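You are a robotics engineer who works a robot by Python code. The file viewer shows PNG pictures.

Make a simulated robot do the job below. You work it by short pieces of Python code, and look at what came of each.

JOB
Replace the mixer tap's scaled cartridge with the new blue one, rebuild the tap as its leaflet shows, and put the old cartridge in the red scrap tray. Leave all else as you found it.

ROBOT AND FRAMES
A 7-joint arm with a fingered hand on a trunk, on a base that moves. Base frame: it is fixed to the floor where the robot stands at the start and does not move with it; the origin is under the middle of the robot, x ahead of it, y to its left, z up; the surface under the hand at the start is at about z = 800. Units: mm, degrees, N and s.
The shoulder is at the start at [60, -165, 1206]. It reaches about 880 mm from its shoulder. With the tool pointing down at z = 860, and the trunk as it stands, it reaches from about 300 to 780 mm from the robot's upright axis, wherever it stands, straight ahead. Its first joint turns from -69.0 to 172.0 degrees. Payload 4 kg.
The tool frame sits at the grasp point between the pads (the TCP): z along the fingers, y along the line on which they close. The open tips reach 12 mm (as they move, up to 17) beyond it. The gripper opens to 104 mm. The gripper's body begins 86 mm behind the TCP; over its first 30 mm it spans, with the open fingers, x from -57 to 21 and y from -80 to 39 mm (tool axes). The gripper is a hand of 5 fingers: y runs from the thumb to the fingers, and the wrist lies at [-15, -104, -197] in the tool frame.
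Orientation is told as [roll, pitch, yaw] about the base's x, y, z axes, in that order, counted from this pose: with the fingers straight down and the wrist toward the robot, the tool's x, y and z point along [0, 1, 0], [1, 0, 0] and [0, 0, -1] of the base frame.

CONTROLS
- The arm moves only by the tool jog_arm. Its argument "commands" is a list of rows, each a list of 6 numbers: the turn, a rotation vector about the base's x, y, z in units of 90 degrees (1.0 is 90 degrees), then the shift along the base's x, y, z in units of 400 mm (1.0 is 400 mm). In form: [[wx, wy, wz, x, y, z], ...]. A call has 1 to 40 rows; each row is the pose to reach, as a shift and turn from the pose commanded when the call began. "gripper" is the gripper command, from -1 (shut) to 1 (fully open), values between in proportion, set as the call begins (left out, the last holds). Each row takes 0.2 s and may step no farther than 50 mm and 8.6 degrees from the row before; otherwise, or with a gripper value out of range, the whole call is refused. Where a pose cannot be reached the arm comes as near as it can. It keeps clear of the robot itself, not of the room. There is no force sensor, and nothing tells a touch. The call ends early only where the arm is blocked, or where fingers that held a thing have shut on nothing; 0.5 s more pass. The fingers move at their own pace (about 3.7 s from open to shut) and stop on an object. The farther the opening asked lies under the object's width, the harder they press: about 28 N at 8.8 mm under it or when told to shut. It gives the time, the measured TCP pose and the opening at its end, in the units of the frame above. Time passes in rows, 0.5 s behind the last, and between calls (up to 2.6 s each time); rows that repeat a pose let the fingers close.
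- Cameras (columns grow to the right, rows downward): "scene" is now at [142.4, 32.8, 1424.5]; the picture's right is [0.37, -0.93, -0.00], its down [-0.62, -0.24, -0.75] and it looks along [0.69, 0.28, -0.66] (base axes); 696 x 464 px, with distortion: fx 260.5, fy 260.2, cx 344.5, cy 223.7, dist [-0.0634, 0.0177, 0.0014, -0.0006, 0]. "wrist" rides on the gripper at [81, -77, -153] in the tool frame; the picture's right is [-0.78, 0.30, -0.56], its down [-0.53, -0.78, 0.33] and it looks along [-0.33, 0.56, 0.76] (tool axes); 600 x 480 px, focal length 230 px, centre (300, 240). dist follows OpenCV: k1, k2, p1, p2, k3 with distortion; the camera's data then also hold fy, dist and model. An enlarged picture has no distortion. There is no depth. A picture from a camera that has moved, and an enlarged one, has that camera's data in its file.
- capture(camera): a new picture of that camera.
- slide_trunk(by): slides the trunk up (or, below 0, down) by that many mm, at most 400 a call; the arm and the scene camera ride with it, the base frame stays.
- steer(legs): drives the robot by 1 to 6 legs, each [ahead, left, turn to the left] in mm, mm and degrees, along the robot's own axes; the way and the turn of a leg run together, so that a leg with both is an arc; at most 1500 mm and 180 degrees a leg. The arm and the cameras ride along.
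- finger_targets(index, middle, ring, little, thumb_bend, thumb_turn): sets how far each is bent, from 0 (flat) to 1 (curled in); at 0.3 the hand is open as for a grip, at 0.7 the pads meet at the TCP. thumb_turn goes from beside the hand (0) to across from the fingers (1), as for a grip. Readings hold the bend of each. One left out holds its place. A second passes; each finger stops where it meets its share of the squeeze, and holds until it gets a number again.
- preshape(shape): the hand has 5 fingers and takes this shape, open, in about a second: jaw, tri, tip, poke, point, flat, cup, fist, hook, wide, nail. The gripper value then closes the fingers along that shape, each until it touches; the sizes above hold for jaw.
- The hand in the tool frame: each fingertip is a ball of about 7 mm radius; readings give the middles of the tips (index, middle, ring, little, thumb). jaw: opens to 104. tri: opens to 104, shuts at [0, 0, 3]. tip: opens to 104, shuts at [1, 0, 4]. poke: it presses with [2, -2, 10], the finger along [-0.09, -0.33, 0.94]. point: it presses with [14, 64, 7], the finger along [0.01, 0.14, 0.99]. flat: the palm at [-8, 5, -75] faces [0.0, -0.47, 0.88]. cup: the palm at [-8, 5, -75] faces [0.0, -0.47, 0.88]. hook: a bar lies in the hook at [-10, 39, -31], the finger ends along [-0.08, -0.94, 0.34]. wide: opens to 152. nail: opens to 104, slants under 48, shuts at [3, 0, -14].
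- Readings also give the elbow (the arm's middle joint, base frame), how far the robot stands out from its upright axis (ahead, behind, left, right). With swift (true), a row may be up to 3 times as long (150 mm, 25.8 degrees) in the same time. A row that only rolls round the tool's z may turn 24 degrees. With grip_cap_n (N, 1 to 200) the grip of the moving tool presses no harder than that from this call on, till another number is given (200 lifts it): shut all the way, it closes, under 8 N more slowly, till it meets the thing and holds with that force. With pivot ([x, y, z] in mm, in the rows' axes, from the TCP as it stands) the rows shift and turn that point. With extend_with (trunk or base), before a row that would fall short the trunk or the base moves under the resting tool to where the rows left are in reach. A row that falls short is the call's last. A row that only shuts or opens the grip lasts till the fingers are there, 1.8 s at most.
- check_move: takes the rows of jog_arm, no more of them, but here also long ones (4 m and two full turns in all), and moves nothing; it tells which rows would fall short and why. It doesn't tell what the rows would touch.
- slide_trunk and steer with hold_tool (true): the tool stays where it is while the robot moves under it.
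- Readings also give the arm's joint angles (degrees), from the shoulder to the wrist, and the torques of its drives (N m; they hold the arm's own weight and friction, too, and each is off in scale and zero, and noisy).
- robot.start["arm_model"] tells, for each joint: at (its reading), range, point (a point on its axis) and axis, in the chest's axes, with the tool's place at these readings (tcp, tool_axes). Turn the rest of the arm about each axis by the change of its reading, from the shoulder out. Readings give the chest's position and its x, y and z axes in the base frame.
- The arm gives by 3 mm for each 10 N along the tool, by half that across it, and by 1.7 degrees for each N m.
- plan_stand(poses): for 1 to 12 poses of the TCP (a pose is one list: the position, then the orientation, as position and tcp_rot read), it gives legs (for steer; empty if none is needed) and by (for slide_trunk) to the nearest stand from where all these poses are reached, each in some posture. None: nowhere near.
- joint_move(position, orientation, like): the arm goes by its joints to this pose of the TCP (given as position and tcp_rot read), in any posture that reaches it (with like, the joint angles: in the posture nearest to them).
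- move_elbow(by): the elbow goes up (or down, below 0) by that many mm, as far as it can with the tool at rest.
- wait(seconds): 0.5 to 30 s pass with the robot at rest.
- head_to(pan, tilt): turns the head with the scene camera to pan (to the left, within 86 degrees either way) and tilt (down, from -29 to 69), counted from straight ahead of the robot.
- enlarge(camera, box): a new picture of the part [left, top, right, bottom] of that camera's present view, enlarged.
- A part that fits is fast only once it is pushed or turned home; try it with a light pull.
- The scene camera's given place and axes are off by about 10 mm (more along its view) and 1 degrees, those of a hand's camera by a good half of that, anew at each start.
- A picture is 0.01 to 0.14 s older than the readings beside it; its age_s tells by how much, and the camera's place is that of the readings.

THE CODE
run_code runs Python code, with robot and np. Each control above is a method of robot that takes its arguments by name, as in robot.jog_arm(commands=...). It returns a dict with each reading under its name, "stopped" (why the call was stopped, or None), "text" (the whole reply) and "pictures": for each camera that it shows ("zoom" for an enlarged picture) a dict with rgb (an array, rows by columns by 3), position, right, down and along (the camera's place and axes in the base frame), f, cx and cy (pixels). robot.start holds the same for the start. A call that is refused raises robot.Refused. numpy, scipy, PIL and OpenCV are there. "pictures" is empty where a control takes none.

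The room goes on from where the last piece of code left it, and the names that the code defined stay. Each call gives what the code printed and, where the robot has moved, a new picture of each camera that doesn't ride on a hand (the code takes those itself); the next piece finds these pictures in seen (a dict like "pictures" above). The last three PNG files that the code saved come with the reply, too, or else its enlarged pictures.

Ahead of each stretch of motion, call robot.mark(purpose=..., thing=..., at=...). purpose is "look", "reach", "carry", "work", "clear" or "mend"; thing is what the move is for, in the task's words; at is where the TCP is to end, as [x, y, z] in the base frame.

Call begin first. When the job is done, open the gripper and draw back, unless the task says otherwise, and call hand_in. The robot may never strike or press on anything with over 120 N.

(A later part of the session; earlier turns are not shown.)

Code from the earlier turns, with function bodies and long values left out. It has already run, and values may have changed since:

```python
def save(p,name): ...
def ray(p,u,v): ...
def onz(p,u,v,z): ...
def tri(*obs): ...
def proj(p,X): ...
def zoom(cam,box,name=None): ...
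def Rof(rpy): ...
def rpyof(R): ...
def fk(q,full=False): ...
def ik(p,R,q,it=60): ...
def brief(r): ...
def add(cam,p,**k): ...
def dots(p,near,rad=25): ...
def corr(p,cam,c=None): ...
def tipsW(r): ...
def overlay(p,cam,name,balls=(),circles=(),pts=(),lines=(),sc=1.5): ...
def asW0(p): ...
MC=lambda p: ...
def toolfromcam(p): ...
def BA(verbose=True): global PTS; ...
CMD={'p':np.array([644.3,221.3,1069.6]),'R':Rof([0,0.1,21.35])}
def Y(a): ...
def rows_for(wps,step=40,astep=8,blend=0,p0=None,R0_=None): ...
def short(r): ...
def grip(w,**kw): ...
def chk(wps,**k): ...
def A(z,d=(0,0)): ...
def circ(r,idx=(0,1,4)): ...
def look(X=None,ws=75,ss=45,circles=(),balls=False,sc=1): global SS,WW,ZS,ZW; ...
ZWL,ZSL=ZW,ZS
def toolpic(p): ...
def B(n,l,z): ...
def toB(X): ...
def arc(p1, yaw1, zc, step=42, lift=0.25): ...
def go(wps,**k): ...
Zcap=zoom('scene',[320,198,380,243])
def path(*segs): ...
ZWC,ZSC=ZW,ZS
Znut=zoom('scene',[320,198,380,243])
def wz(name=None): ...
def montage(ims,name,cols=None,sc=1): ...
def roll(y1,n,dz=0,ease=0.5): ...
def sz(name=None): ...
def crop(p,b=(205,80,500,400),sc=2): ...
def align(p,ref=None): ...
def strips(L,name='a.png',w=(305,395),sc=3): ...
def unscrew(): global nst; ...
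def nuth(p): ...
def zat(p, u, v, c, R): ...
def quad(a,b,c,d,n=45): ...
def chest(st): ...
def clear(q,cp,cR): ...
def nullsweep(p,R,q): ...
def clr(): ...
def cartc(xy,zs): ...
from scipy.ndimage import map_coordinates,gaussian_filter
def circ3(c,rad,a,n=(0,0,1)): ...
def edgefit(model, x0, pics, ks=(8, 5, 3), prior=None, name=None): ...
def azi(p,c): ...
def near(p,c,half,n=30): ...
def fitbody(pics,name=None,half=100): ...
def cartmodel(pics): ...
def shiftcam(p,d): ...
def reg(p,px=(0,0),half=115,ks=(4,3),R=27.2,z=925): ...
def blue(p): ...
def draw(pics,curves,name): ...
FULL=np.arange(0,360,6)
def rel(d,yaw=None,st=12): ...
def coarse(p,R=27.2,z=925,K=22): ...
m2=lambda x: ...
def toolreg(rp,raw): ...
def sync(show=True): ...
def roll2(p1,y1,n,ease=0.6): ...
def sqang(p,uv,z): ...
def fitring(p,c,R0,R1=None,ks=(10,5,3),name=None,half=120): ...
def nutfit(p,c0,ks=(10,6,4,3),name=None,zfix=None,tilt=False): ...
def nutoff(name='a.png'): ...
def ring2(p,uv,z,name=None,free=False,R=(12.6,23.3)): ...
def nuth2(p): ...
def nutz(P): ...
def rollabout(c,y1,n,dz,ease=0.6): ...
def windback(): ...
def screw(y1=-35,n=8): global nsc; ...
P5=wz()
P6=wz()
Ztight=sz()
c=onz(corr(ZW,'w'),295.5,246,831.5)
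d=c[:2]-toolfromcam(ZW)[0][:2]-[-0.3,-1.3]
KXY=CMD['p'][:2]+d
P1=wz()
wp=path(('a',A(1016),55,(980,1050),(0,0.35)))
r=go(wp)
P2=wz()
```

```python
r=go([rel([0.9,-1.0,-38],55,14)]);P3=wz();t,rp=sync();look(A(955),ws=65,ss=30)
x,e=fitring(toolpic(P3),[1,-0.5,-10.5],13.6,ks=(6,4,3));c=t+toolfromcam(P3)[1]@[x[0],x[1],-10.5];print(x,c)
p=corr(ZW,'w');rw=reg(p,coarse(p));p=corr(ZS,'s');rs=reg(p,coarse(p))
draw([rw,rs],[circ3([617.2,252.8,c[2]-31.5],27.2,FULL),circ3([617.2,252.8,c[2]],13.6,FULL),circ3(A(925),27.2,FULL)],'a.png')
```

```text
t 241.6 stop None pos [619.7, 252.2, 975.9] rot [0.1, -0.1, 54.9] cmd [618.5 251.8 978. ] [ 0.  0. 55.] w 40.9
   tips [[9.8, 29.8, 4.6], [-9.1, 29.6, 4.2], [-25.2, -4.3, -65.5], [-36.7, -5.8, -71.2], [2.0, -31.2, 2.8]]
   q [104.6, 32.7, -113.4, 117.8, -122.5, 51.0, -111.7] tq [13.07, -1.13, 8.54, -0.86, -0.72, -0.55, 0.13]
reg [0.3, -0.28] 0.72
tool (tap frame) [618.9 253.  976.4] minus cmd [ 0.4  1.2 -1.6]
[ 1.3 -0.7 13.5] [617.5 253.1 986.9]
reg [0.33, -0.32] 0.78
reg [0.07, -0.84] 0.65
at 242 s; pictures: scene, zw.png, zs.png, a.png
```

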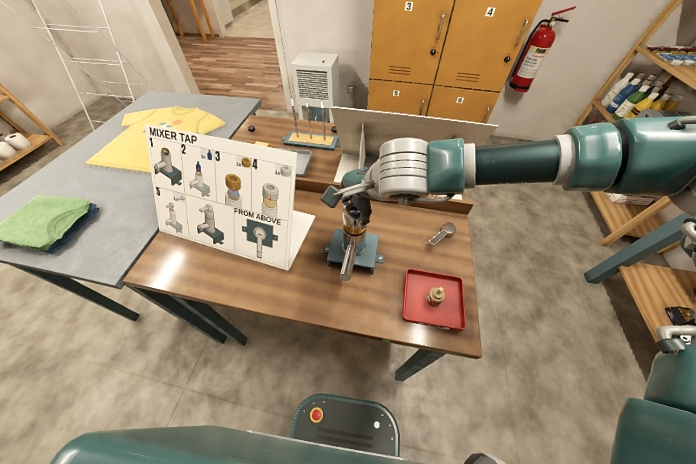

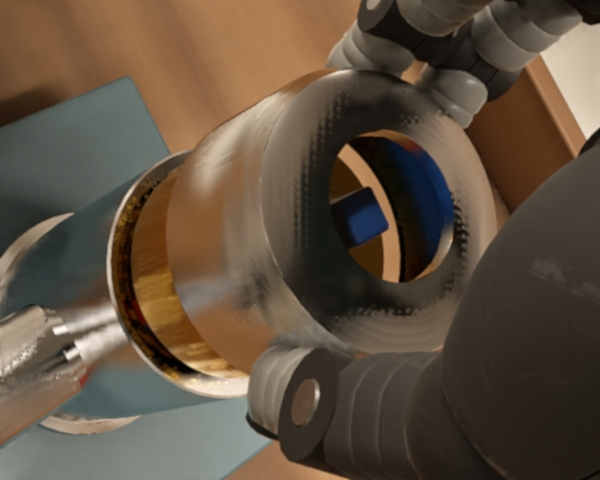

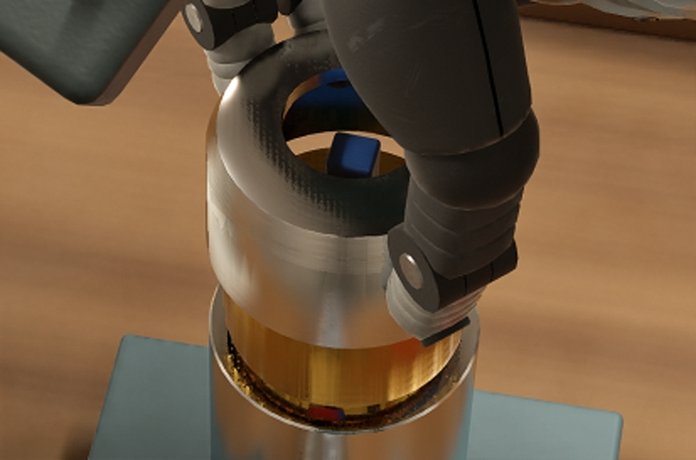

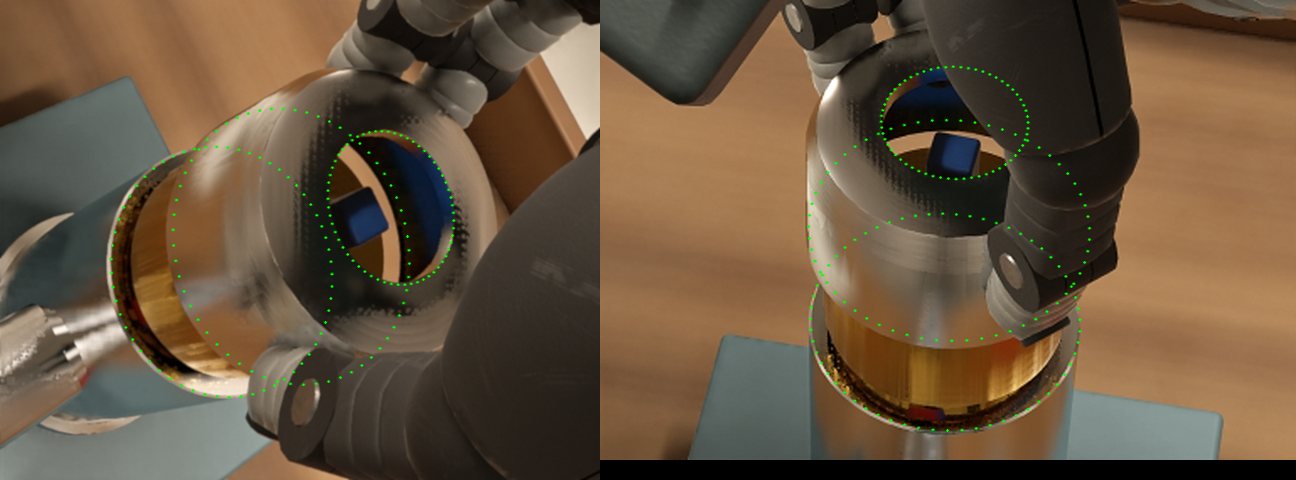

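```python
robot.mark(purpose='work',thing='chrome cap',at=A(944))
r=go([rel([-0.2,0,-9],55,3)]);P4=wz();t,rp=sync()
x,e=fitring(toolpic(P4),[1,-0.5,-10.5],13.6,ks=(8,4,3));print(x,e)
if t[2]-CMD['p'][2]<1 and r['joint torques'][0]>11.5:
    r=go([rel([0,0,-22],55,5)]);P4=wz();t,rp=sync()
look(A(945),ws=65,ss=30);montage([P3,P4],'a.png')
```

```text
t 242.6 stop None pos [617.6, 253.3, 968.2] rot [0.1, -0.2, 54.9] cmd [618.3 251.8 969. ] [ 0.  0. 55.] w 41.2
   tips [[9.8, 29.8, 4.6], [-8.8, 29.8, 4.6], [-25.2, -4.3, -65.5], [-36.7, -5.8, -71.2], [-0.5, -32.3, 2.7]]
   q [103.6, 32.7, -113.7, 117.9, -124.1, 50.8, -111.0] tq [12.8, -0.32, 7.89, -0.11, -0.29, -0.32, 0.12]
reg [-0.17, -1.51] 0.91
tool (tap frame) [619.2 251.7 968.7] minus cmd [ 0.9 -0.1 -0.3]
[ 0.9 -0.6 13.5] 0.2376631043426754
t 243.9 stop None pos [620.2, 252.9, 946.9] rot [0.1, -0.3, 54.9] cmd [618.3 251.8 947. ] [ 0.  0. 55.] w 41.2
   tips [[8.8, 31.3, 3.7], [-8.8, 29.8, 4.6], [-25.2, -4.3, -65.5], [-36.7, -5.8, -71.2], [-0.5, -32.3, 2.7]]
   q [100.7, 32.2, -114.4, 117.0, -128.0, 50.3, -109.5] tq [11.89, -1.47, 6.94, -0.23, 0.22, -0.46, 0.07]
reg [-0.72, 1.14] 0.68
tool (tap frame) [619.8 252.7 947.3] minus cmd [1.5 0.9 0.3]
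at 244 s; pictures: scene, zw.png, zs.png, a.png
```

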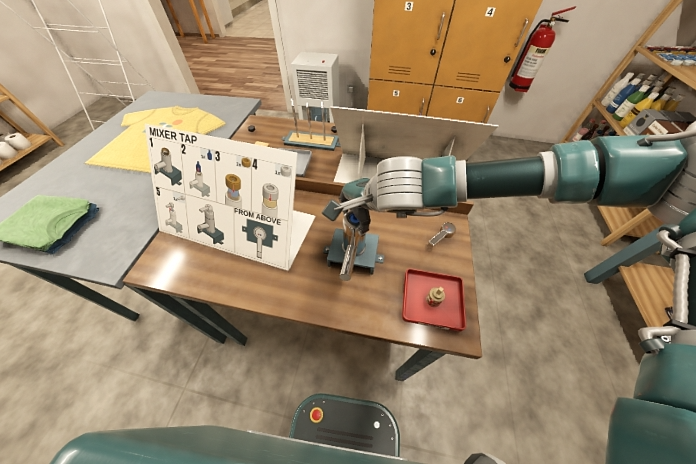

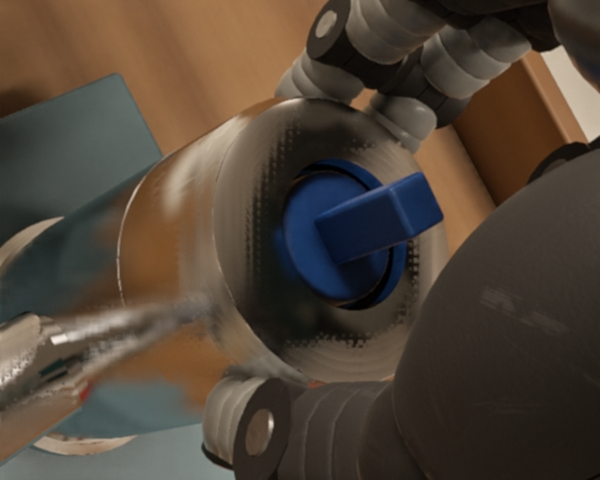

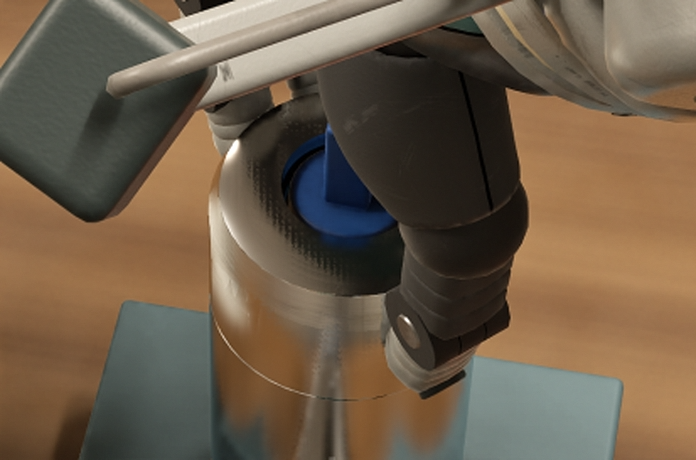

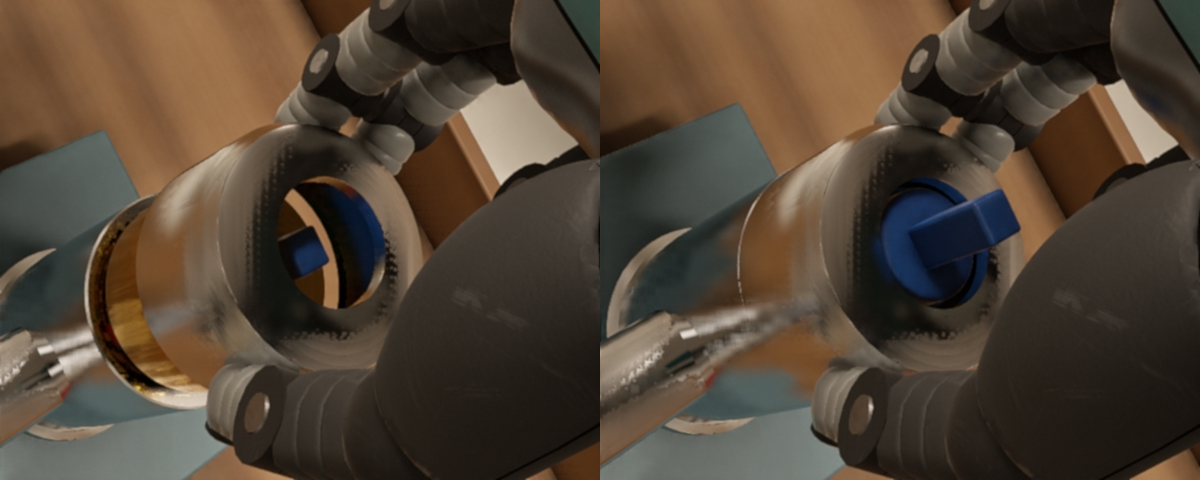

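```python
r=go([rel([0.5,0.2,-4.5],55,1.5)]);Pa=wz();Sa=sz()
r=go([rel([0,0,7],55,2.4)]);Pb=wz();Sb=sz();montage([Pa,Pb],'a.png');montage([crop(Sa),crop(Sb)],'b.png')
```

```text
t 244.7 stop None pos [619.5, 253.5, 945.6] rot [0.1, -0.5, 54.8] cmd [618.8 252.  942.5] [ 0.  0. 55.] w 41.3
   tips [[8.8, 31.3, 3.7], [-8.8, 29.8, 4.6], [-25.2, -4.3, -65.5], [-36.7, -5.8, -71.2], [-0.5, -32.3, 2.7]]
   q [100.4, 32.2, -114.4, 116.8, -128.3, 50.2, -109.4] tq [9.44, -2.48, 4.67, 0.03, 0.66, -0.3, 0.05]
t 245.7 stop None pos [620.6, 254.5, 946.7] rot [0.1, -0.1, 54.9] cmd [618.8 252.  949.5] [ 0.  0. 55.] w 40.9
   tips [[8.5, 30.1, 4.0], [-8.8, 29.8, 4.6], [-25.2, -4.3, -65.5], [-36.7, -5.8, -71.2], [-0.5, -32.3, 2.7]]
   q [101.5, 31.8, -115.4, 116.9, -127.7, 49.7, -109.0] tq [14.13, -0.29, 9.12, -0.1, -0.95, -0.8, 0.15]
at 246 s; pictures: scene, a.png, b.png
```

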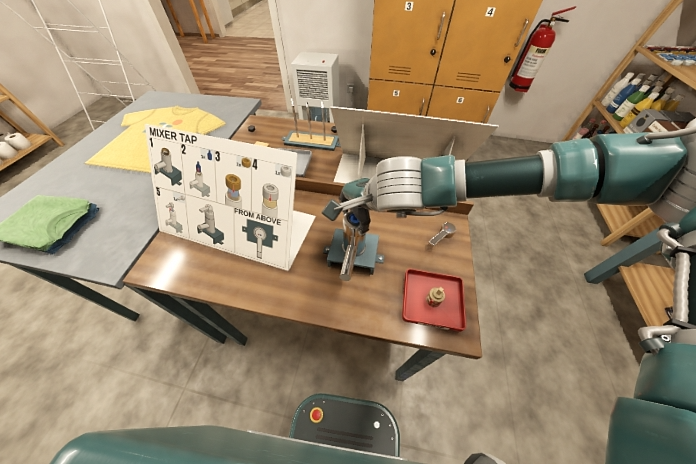

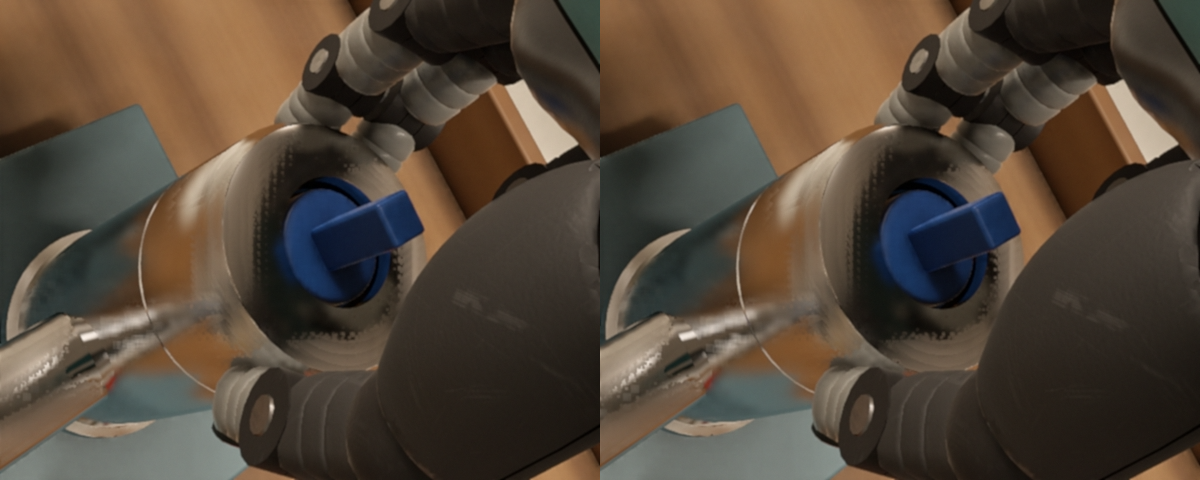

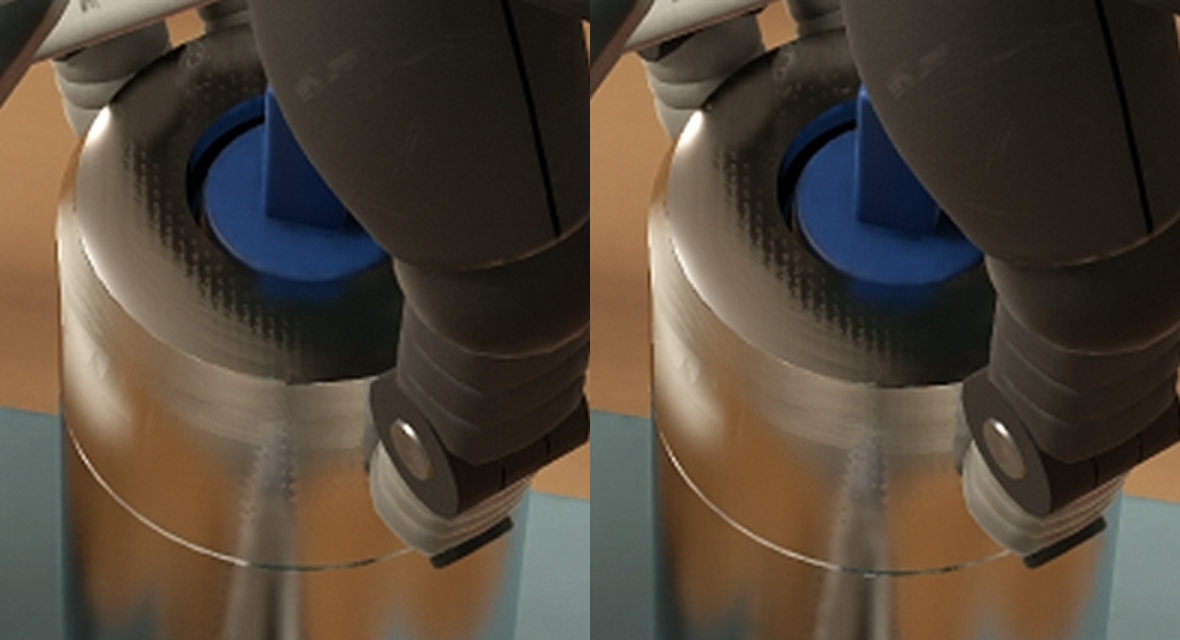

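```python
robot.mark(purpose='clear',thing='chrome cap',at=A(1000))
r=go([rel([0,0,-2],55)],w=72,hold=4,quiet=True)
LXY=np.array([818.0,58.5])
robot.mark(purpose='reach',thing='tap lever',at=[*map(float,LXY),816])
wp=path(('l',A(1000),55,28),('a',[*LXY,860],47,(1040,990),(0.35,0)));chk(wp,astep=8.4)
r=go(wp,w=62)
look([*LXY,823],ws=100,ss=30,circles=[([*LXY,823],18.5)])
Zcap2=sz();montage([crop(Zcap),crop(Zcap2)],'a.png');print(toolfromcam(ZW)[0])
```

```text
every row is in reach
fingertips at the last pose, as now bent (base frame): [[841.0, 97.0, 855.0], [854.0, 85.0, 855.0], [831.0, 38.0, 917.0], [840.0, 29.0, 922.0], [788.0, 28.0, 856.0]]
t 250.3 stop None pos [818.3, 60.0, 858.6] rot [0.2, 0.2, 47.0] cmd [818.   58.5 860. ] [ 0.  0. 47.] w 62.2
   tips [[7.6, 38.0, 5.1], [-8.9, 37.3, 3.9], [-24.8, -6.1, -54.4], [-36.2, -8.7, -62.3], [-0.2, -39.3, 3.0]]
   q [94.3, 53.4, -123.0, 91.3, -105.4, 25.2, -154.0] tq [13.54, -0.89, 8.57, -1.18, 0.01, -1.01, 0.08]
[817.3  60.1 859.4]
at 250 s; pictures: scene, zw.png, zs.png, a.png
```

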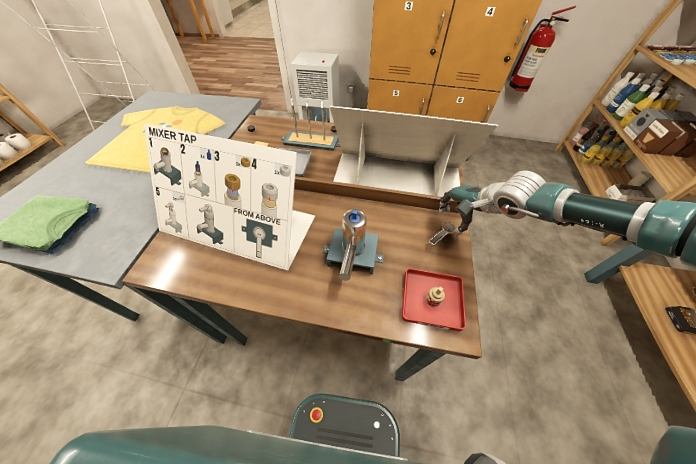

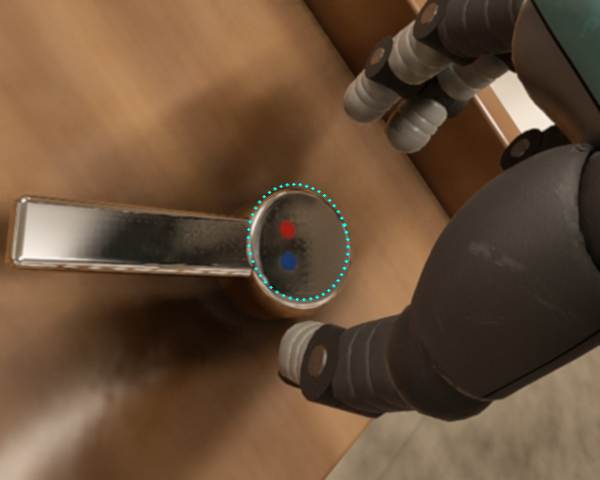

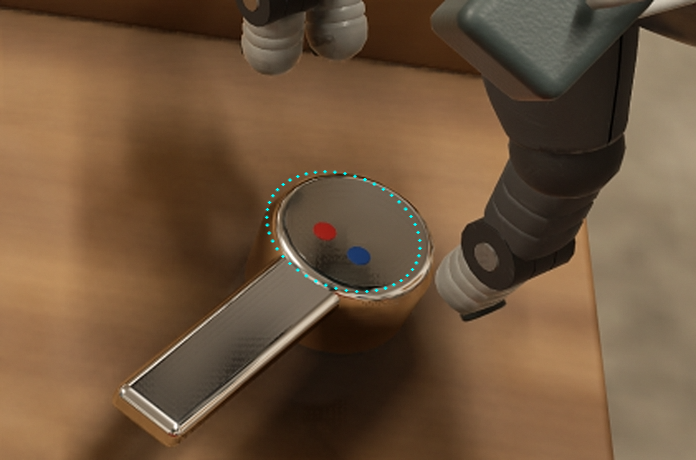

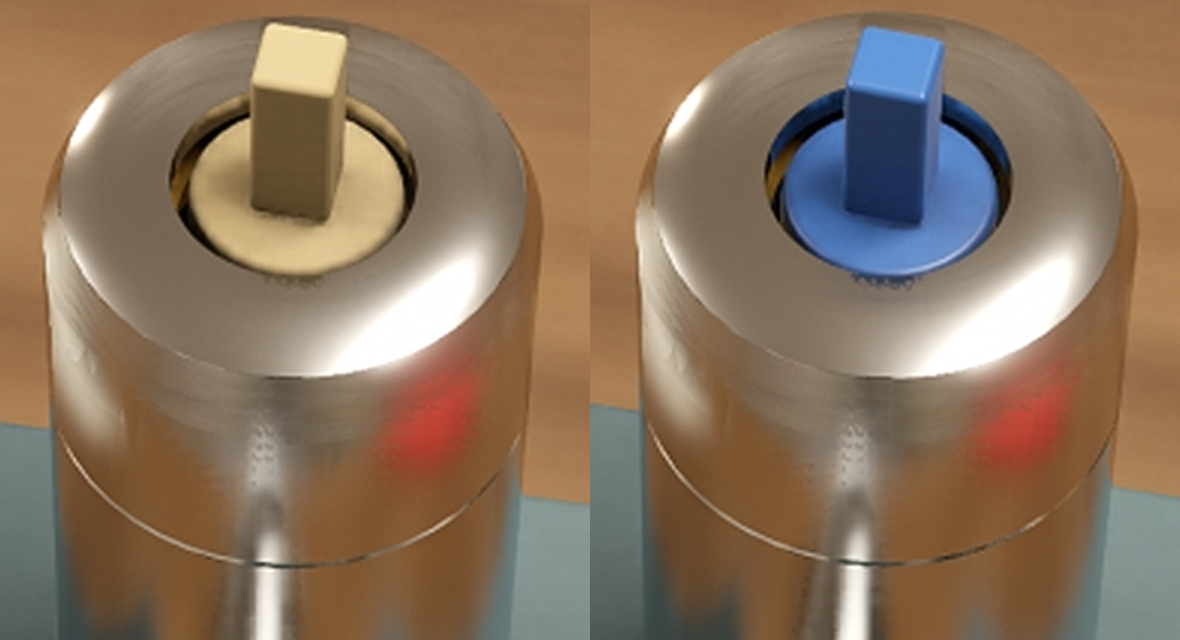

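```python
cv=lambda L,o=0:[(205+(x-o+.5)/2-.5,80+(y+.5)/2-.5) for x,y in L]
an=sqang(corr(Zcap2,'s'),cv([(864,26),(945,38),(928,99),(844,88)],590),979);ao=sqang(corr(Zcap,'s'),cv([(268,22),(348,31),(336,92),(252,84)]),979)
p=corr(ZW,'w');c=onz(p,300,248,823);e=onz(p,19,232,825);la=np.degrees(np.arctan2(*(e-c)[1::-1]));print(c,e,la)
d=c[:2]-toolfromcam(ZW)[0][:2]-[-0.3,-1.3];print(d)
LXY=CMD['p'][:2]+d;yg=float(la-198.5+79);print(yg)
go([([*LXY,830],yg,16),([*LXY,816.5],yg,14)],w=56,quiet=True)
r=grip(0);circ(r);BOXL=[170,195,370,355];L1=zoom('wrist',BOXL)
robot.mark(purpose='carry',thing='tap lever',at=A(978))
wp=path(('a',A(1010),79,(970,1040),(0,0.45)));chk(wp,astep=8.4);print([toB(w[0]).round().tolist() for w in wp])
r=go(wp);circ(r);L2=zoom('wrist',BOXL);look(A(990),ws=75,ss=35);montage([L1,L2],'a.png')
```

```text
square [617.5 252.9 979. ] [ -70.7 -163.3  110.7   15.4] mod90 18.0
square [618.4 252.9 979. ] [ -69.4 -160.5  111.9   17.4] mod90 19.9
[817.   56.1 823. ] [738.   83.7 825. ] 160.73955524657725
[ 0.  -2.7]
41.239555246577254
t 253.3 stop None pos [819.0, 57.6, 815.5] rot [-0.2, 0.0, 41.4] cmd [818.   55.8 816.5] [ 0.   0.  41.2] w 31.1
   tips [[9.9, 23.3, 4.0], [-9.1, 22.4, 3.9], [-24.7, -6.8, -62.0], [-35.7, -9.2, -66.7], [0.5, -24.4, 3.2]]
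   q [86.9, 51.9, -120.2, 89.1, -121.1, 24.8, -137.3] tq [13.78, 0.42, 8.3, -0.52, 0.07, -0.82, 0.06]
   centre tool [1.5 0.2 3.7] R 24.6 world [818.2  58.8 811.8]
every row is in reach
fingertips at the last pose, as now bent (base frame): [[613.0, 278.0, 1005.0], [631.0, 275.0, 1005.0], [641.0, 242.0, 1070.0], [651.0, 239.0, 1076.0], [613.0, 230.0, 1006.0]]
[[125.0, -250.0, 837.0], [123.0, -246.0, 864.0], [119.0, -237.0, 894.0], [111.0, -221.0, 926.0], [99.0, -198.0, 956.0], [85.0, -169.0, 981.0], [68.0, -137.0, 999.0], [51.0, -103.0, 1011.0], [35.0, -71.0, 1016.0], [20.0, -42.0, 1017.0], [8.0, -18.0, 1014.0], [-1.0, 0.0, 1010.0]]
t 256.2 stop None pos [617.7, 253.1, 1009.7] rot [0.1, -0.2, 78.9] cmd [ 617.6  252.8 1010. ] [ 0.  0. 79.] w 28.6
   tips [[10.1, 22.5, 3.7], [-7.8, 21.7, 2.7], [-25.1, -4.5, -65.8], [-37.4, -4.3, -71.1], [1.3, -24.2, 3.4]]
   q [110.0, 35.7, -114.7, 112.8, -95.3, 37.3, -154.7] tq [13.5, -1.11, 9.17, -1.64, 0.03, -1.28, 0.11]
   centre tool [ 2.1 -0.2  3.3] R 24.0 world [ 615.6  253.3 1006.4]
at 256 s; pictures: scene, zw.png, zs.png, a.png
```

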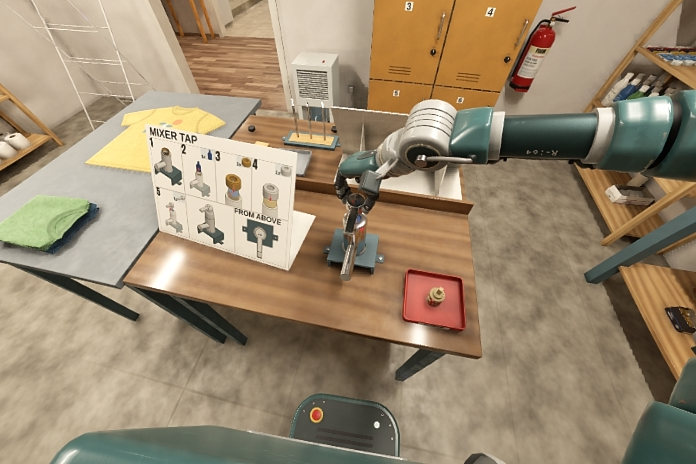

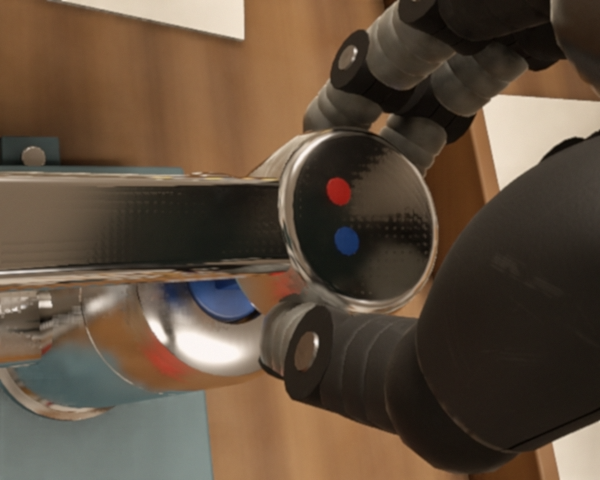

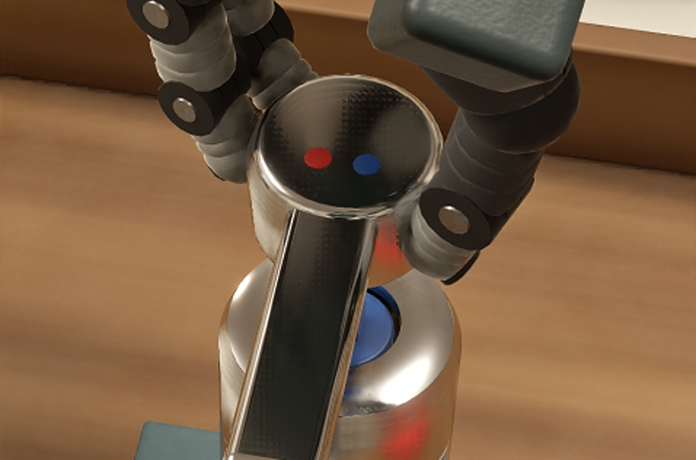

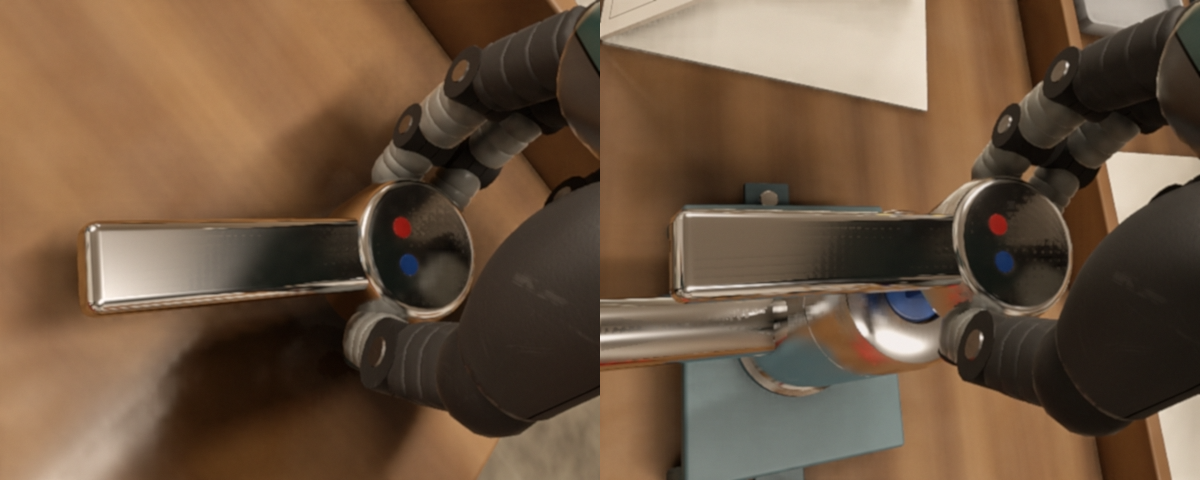

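```python
def regarc(p,a0,a1,name=None):
    def m(x):
        s=x[0]*p['right']+x[1]*p['down']
        return [(0,circ3(np.array(A(925))+s,27.2,np.linspace(a,b,30))) for a,b in zip(a0,a1)]
    best=None
    for dx in(-1.5,0,1.5):
        for dy in(-1.5,0,1.5):
            x,e=edgefit(m,[dx,dy],[p],ks=(5,3),prior=lambda x:x*0.5)
            G=gaussian_filter(p['rgb'].astype(float).mean(2),1)-gaussian_filter(p['rgb'].astype(float).mean(2),3)
            uv=np.vstack([proj(p,P) for _,P in m(x)]);sc=np.abs(map_coordinates(gaussian_filter(np.abs(G),1.5),[uv[:,1],uv[:,0]],order=1)).mean()
            if best is None or sc>best[0]:best=(sc,x,e)
    print('regarc',best[1].round(2).tolist(),round(best[2],2));return shiftcam(p,best[1])
def hubfit(p,uv,z,R=None):
    c=onz(p,*uv,z);aa=azi(p,c)+np.linspace(95,240,50)
    x,e=edgefit(lambda x:[(0,circ3([x[0],x[1],z],x[2],aa))],[c[0],c[1],19],[p],ks=(6,4,3));return x
for nm,Zw_,Zs_,dw,ds,sw,pl in[('ref',ZWL,ZSL,dict(red=(325,206),blue=(332,254)),dict(red=(328,198),blue=(363,205)),(34,141),[(198,336),(533,381)]),('now',ZW,ZS,dict(red=(338,191),blue=(346,241)),dict(red=(317,158),blue=(365,164)),(33,157),[(144,422)])]:
    p=corr(Zw_,'w');t=toolfromcam(Zw_)[0];z=t[2]+8
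    rp=regarc(p,[212],[295]);D=dots(Zw_,dw,25);P=np.array([onz(rp,*D[k],z) for k in D]);print(nm,'tool',t,'wrist dots',P.mean(0).round(2).tolist(),round(np.linalg.norm(P[0]-P[1]),2),round(np.degrees(np.arctan2(*(P[0]-P[1])[1::-1]))-90,1),'raw',np.mean([onz(p,*D[k],z) for k in D],0),'screw',onz(p,*sw,809),onz(rp,*sw,809))
    p=corr(Zs_,'s');rq=regarc(p,[120,205],[150,280]);D=dots(Zs_,ds,22);P=np.array([onz(rq,*D[k],z) for k in D]);print(nm,'scene dots',P.mean(0).round(2).tolist(),round(np.linalg.norm(P[0]-P[1]),2),round(np.degrees(np.arctan2(*(P[0]-P[1])[1::-1]))-90,1),'raw',np.mean([onz(p,*D[k],z) for k in D],0),'plate',onz(p,*pl[0],841),onz(rq,*pl[0],841))
    draw([rp,rq],[circ3(A(925),27.2,FULL),circ3(A(z-2),19.3,FULL),circ3(A(z-24),19.3,FULL)],nm+'.png')
```

```text
regarc [-0.27, 0.64] 0.54
ref tool [614.  252.9 978.3] wrist dots [612.8, 251.1, 986.32] 9.95 15.9 raw [612.5 250.4 986.3] screw [594.3 318.6 809. ] [594.4 319.3 809. ]
regarc [0.54, -0.96] 1.28
ref scene dots [611.12, 251.48, 986.32] 9.94 15.7 raw [612.5 251.6 986.3] plate [643.4 323.9 841. ] [642.1 323.7 841. ]
regarc [-0.7, 1.15] 0.4
now tool [ 617.8  252.7 1009.6] wrist dots [611.45, 251.88, 1017.56] 10.16 19.9 raw [ 610.8  250.5 1017.6] screw [593.4 317.8 809. ] [593.8 319.2 809. ]
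regarc [0.69, -1.31] 0.34
now scene dots [610.42, 251.34, 1017.56] 9.94 19.9 raw [ 612.3  251.6 1017.6] plate [643.4 323.5 841. ] [641.7 323.3 841. ]
at 256 s; pictures: ref.png, now.png
```

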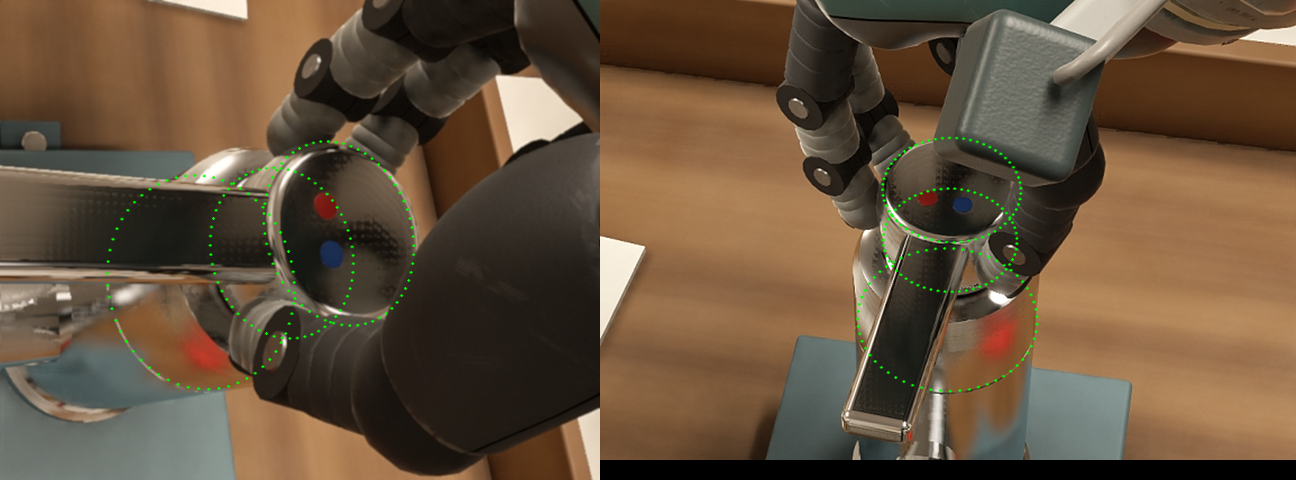

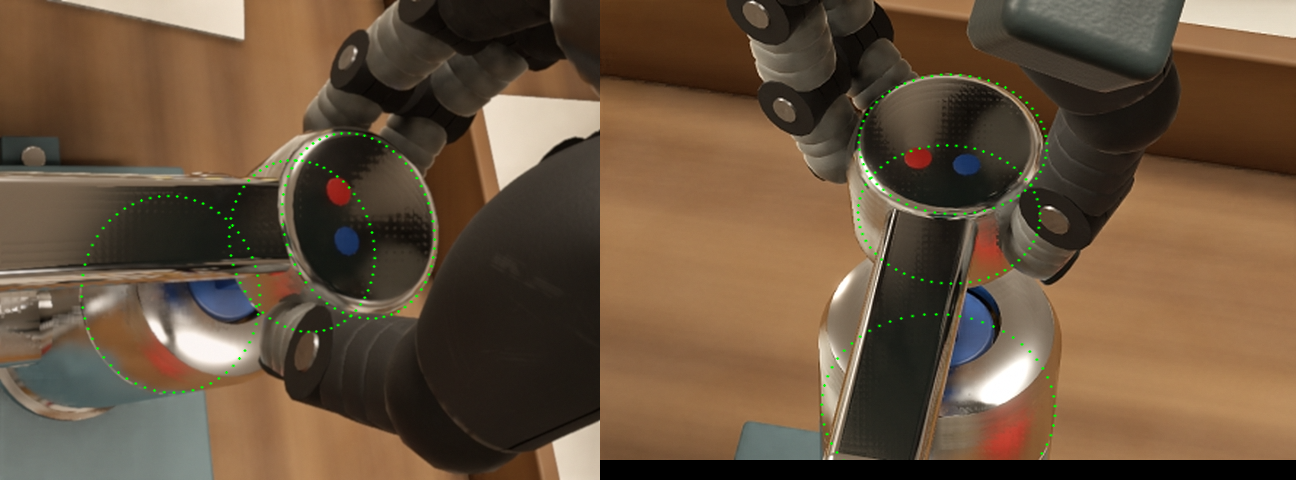

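```python
robot.mark(purpose='work',thing='tap lever',at=A(976))
r=go([rel([0.6,-0.7,-11],77.7,6),rel([0.6,-0.7,-20],77.7,2.3)]);circ(r);L3=zoom('wrist',BOXL);look(A(975),ws=75,ss=35);montage([L2,L3],'a.png');print(toolfromcam(ZW)[0])
```

```text
t 257.9 stop None pos [620.2, 254.4, 990.8] rot [0.1, 0.0, 78.1] cmd [618.2 252.1 990. ] [ 0.   0.  77.7] w 28.5
   tips [[10.1, 22.5, 3.7], [-7.8, 21.7, 2.7], [-25.1, -4.5, -65.8], [-37.4, -4.3, -71.1], [2.2, -24.9, 3.7]]
   q [108.0, 35.1, -115.8, 112.8, -100.1, 36.4, -150.9] tq [13.37, -0.25, 8.0, -1.04, -0.1, -0.75, 0.08]
   centre tool [ 2.2 -0.5  3.4] R 24.4 world [618.  254.3 987.4]
[619.8 253.2 989.6]
at 258 s; pictures: scene, zw.png, zs.png, a.png
```

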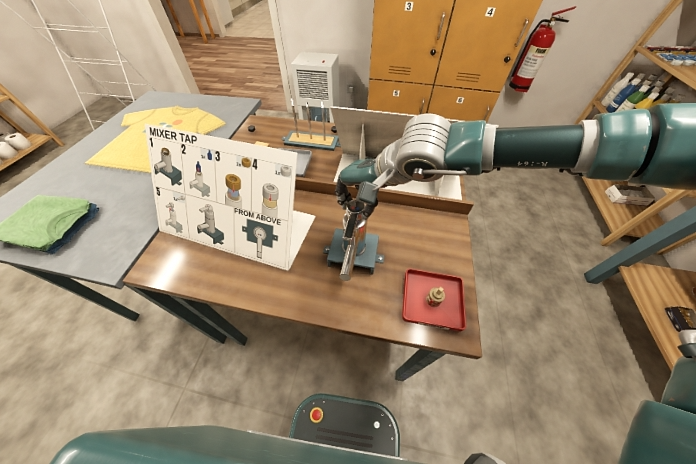

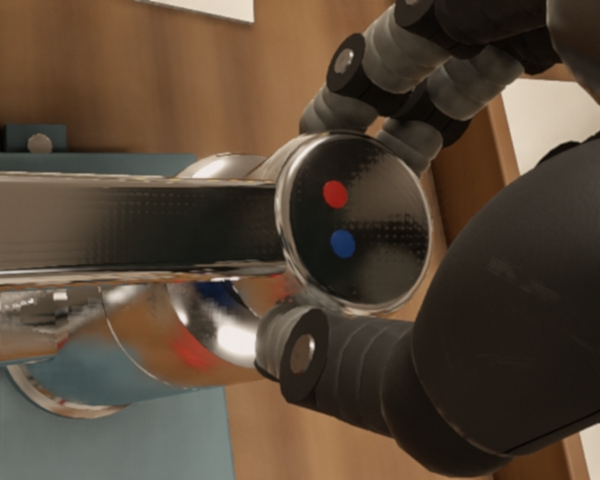

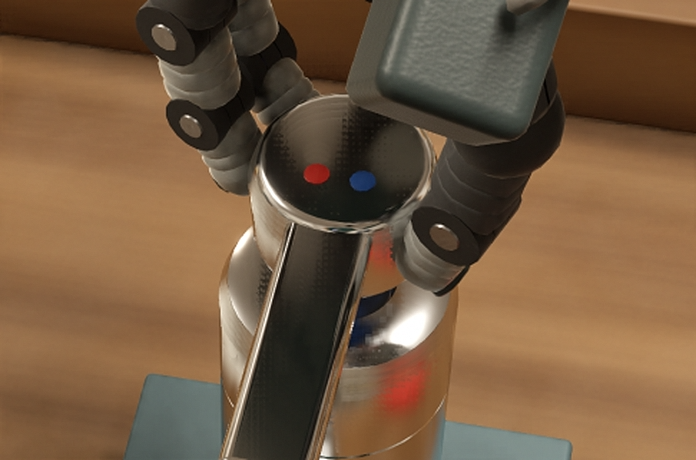

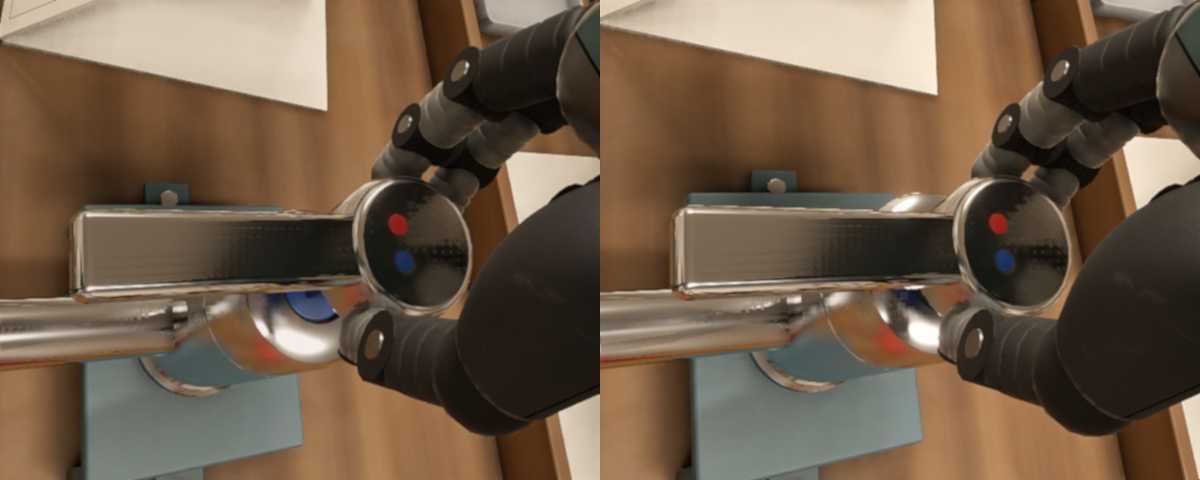

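```python
r=go([rel([0.2,0.1,-11],77.7,3.7),rel([0.2,0.1,-17],77.7,1.5)]);circ(r);L4=zoom('wrist',BOXL);look(A(970));montage([L3,L4],'a.png');print(toolfromcam(ZW)[0]);montage([ZWL,ZW],'b.png');montage([ZSL,ZS],'c.png')
```

```text
t 259.4 stop None pos [619.9, 253.9, 976.4] rot [-0.1, -0.2, 77.9] cmd [618.4 252.2 973. ] [ 0.   0.  77.7] w 27.9
   tips [[10.1, 22.5, 3.7], [-7.8, 23.4, 4.6], [-25.1, -4.5, -65.8], [-37.4, -4.3, -71.1], [0.0, -23.6, 3.7]]
   q [106.2, 34.9, -116.3, 112.7, -103.2, 35.4, -149.2] tq [11.41, -1.66, 5.79, -0.57, 0.2, -0.21, 0.1]
   centre tool [0.  0.6 4. ] R 24.2 world [620.  254.5 972.4]
[619.3 252.7 977.1]
at 259 s; pictures: scene, a.png, b.png, c.png
```

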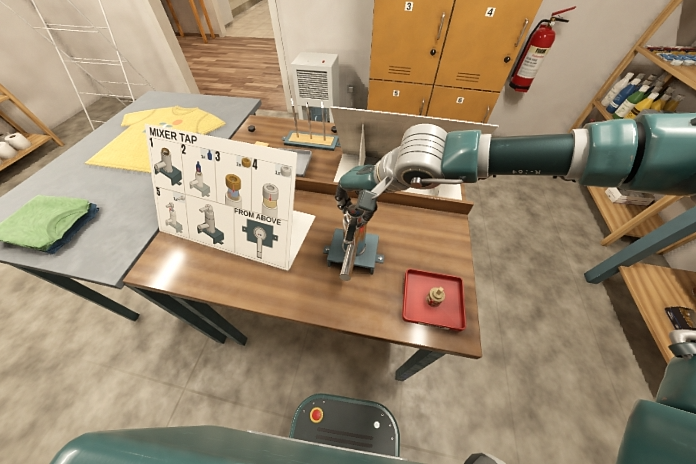

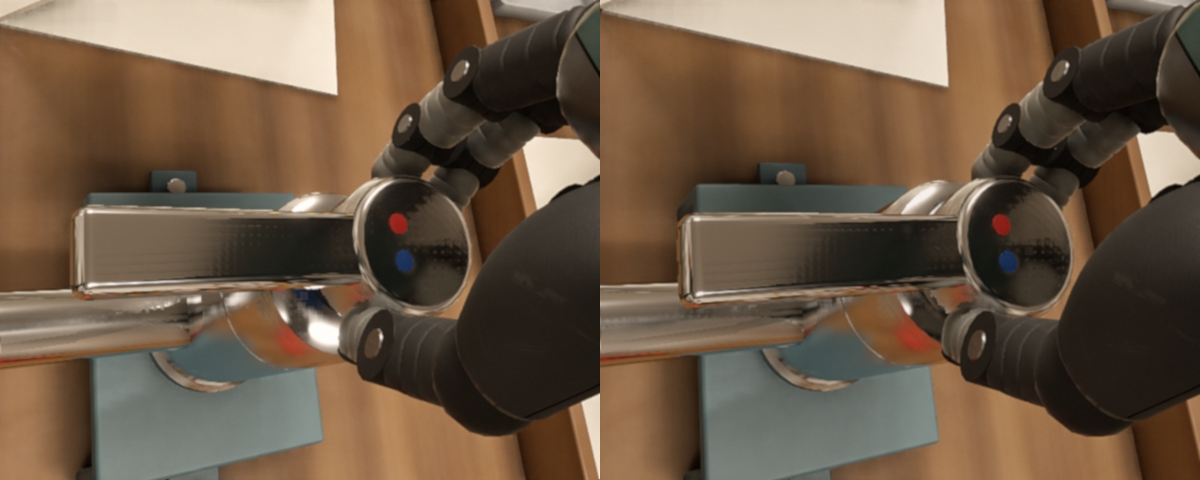

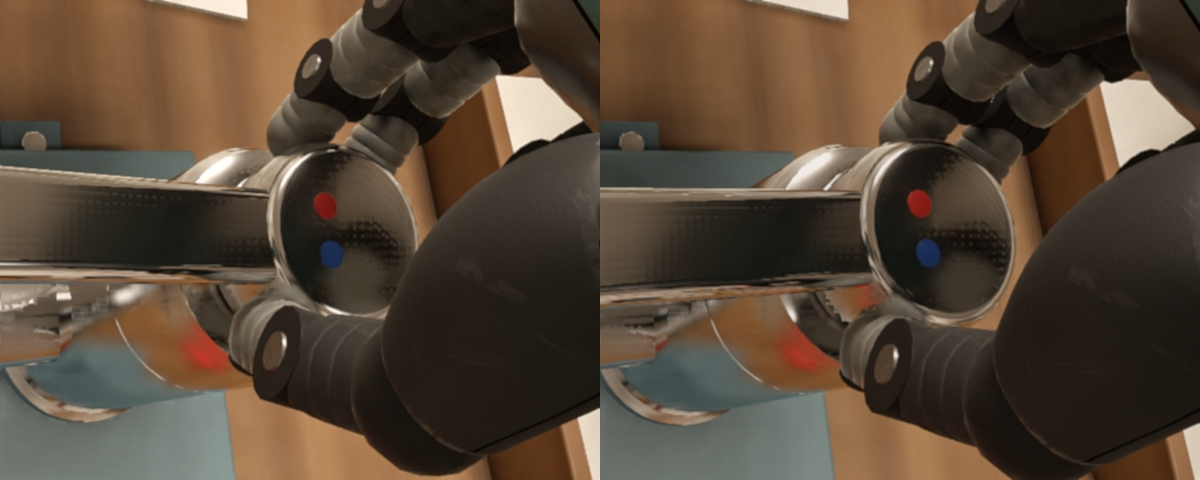

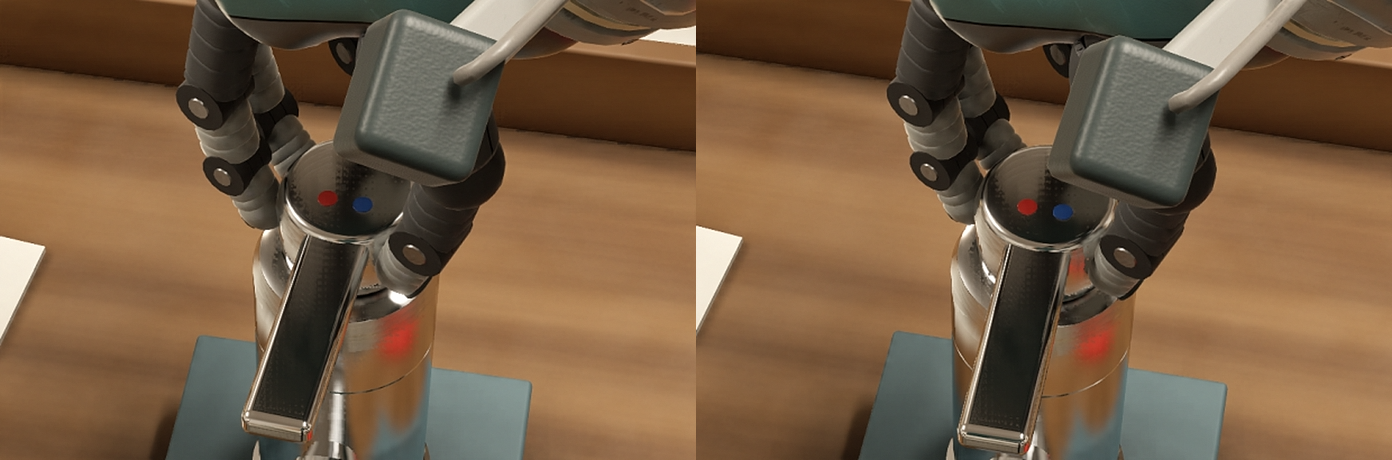

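```python
r=go([rel([0,0,-4],77.7,1.4)]);La=zoom('wrist',BOXL);Sa=sz()
r=go([rel([0,0,11],77.7,2.8)]);Lb=zoom('wrist',BOXL);Sb=sz();montage([La,Lb],'a.png');montage([crop(Sa,(205,40,500,400)),crop(Sb,(205,40,500,400))],'b.png')
```

```text
t 260.3 stop None pos [618.7, 253.5, 975.3] rot [-0.1, -0.4, 78.0] cmd [618.4 252.2 969. ] [ 0.   0.  77.7] w 28.0
   tips [[10.1, 22.5, 3.7], [-8.3, 22.2, 2.8], [-25.1, -4.5, -65.8], [-37.4, -4.3, -71.1], [0.0, -23.6, 3.7]]
   q [105.9, 34.7, -116.2, 112.3, -103.3, 35.3, -149.4] tq [8.93, -2.56, 3.75, -1.34, 0.02, 0.17, -0.04]
t 261.5 stop None pos [619.0, 254.3, 978.4] rot [0.0, 0.0, 78.0] cmd [618.4 252.2 980. ] [ 0.   0.  77.7] w 27.9
   tips [[10.1, 22.5, 3.7], [-7.2, 23.1, 3.8], [-25.1, -4.5, -65.8], [-37.4, -4.3, -71.1], [1.1, -23.5, 3.8]]
   q [106.5, 34.9, -116.0, 112.8, -102.5, 36.0, -149.5] tq [14.11, -1.82, 9.57, -0.39, 0.17, -1.14, 0.21]
at 261 s; pictures: scene, a.png, b.png
```

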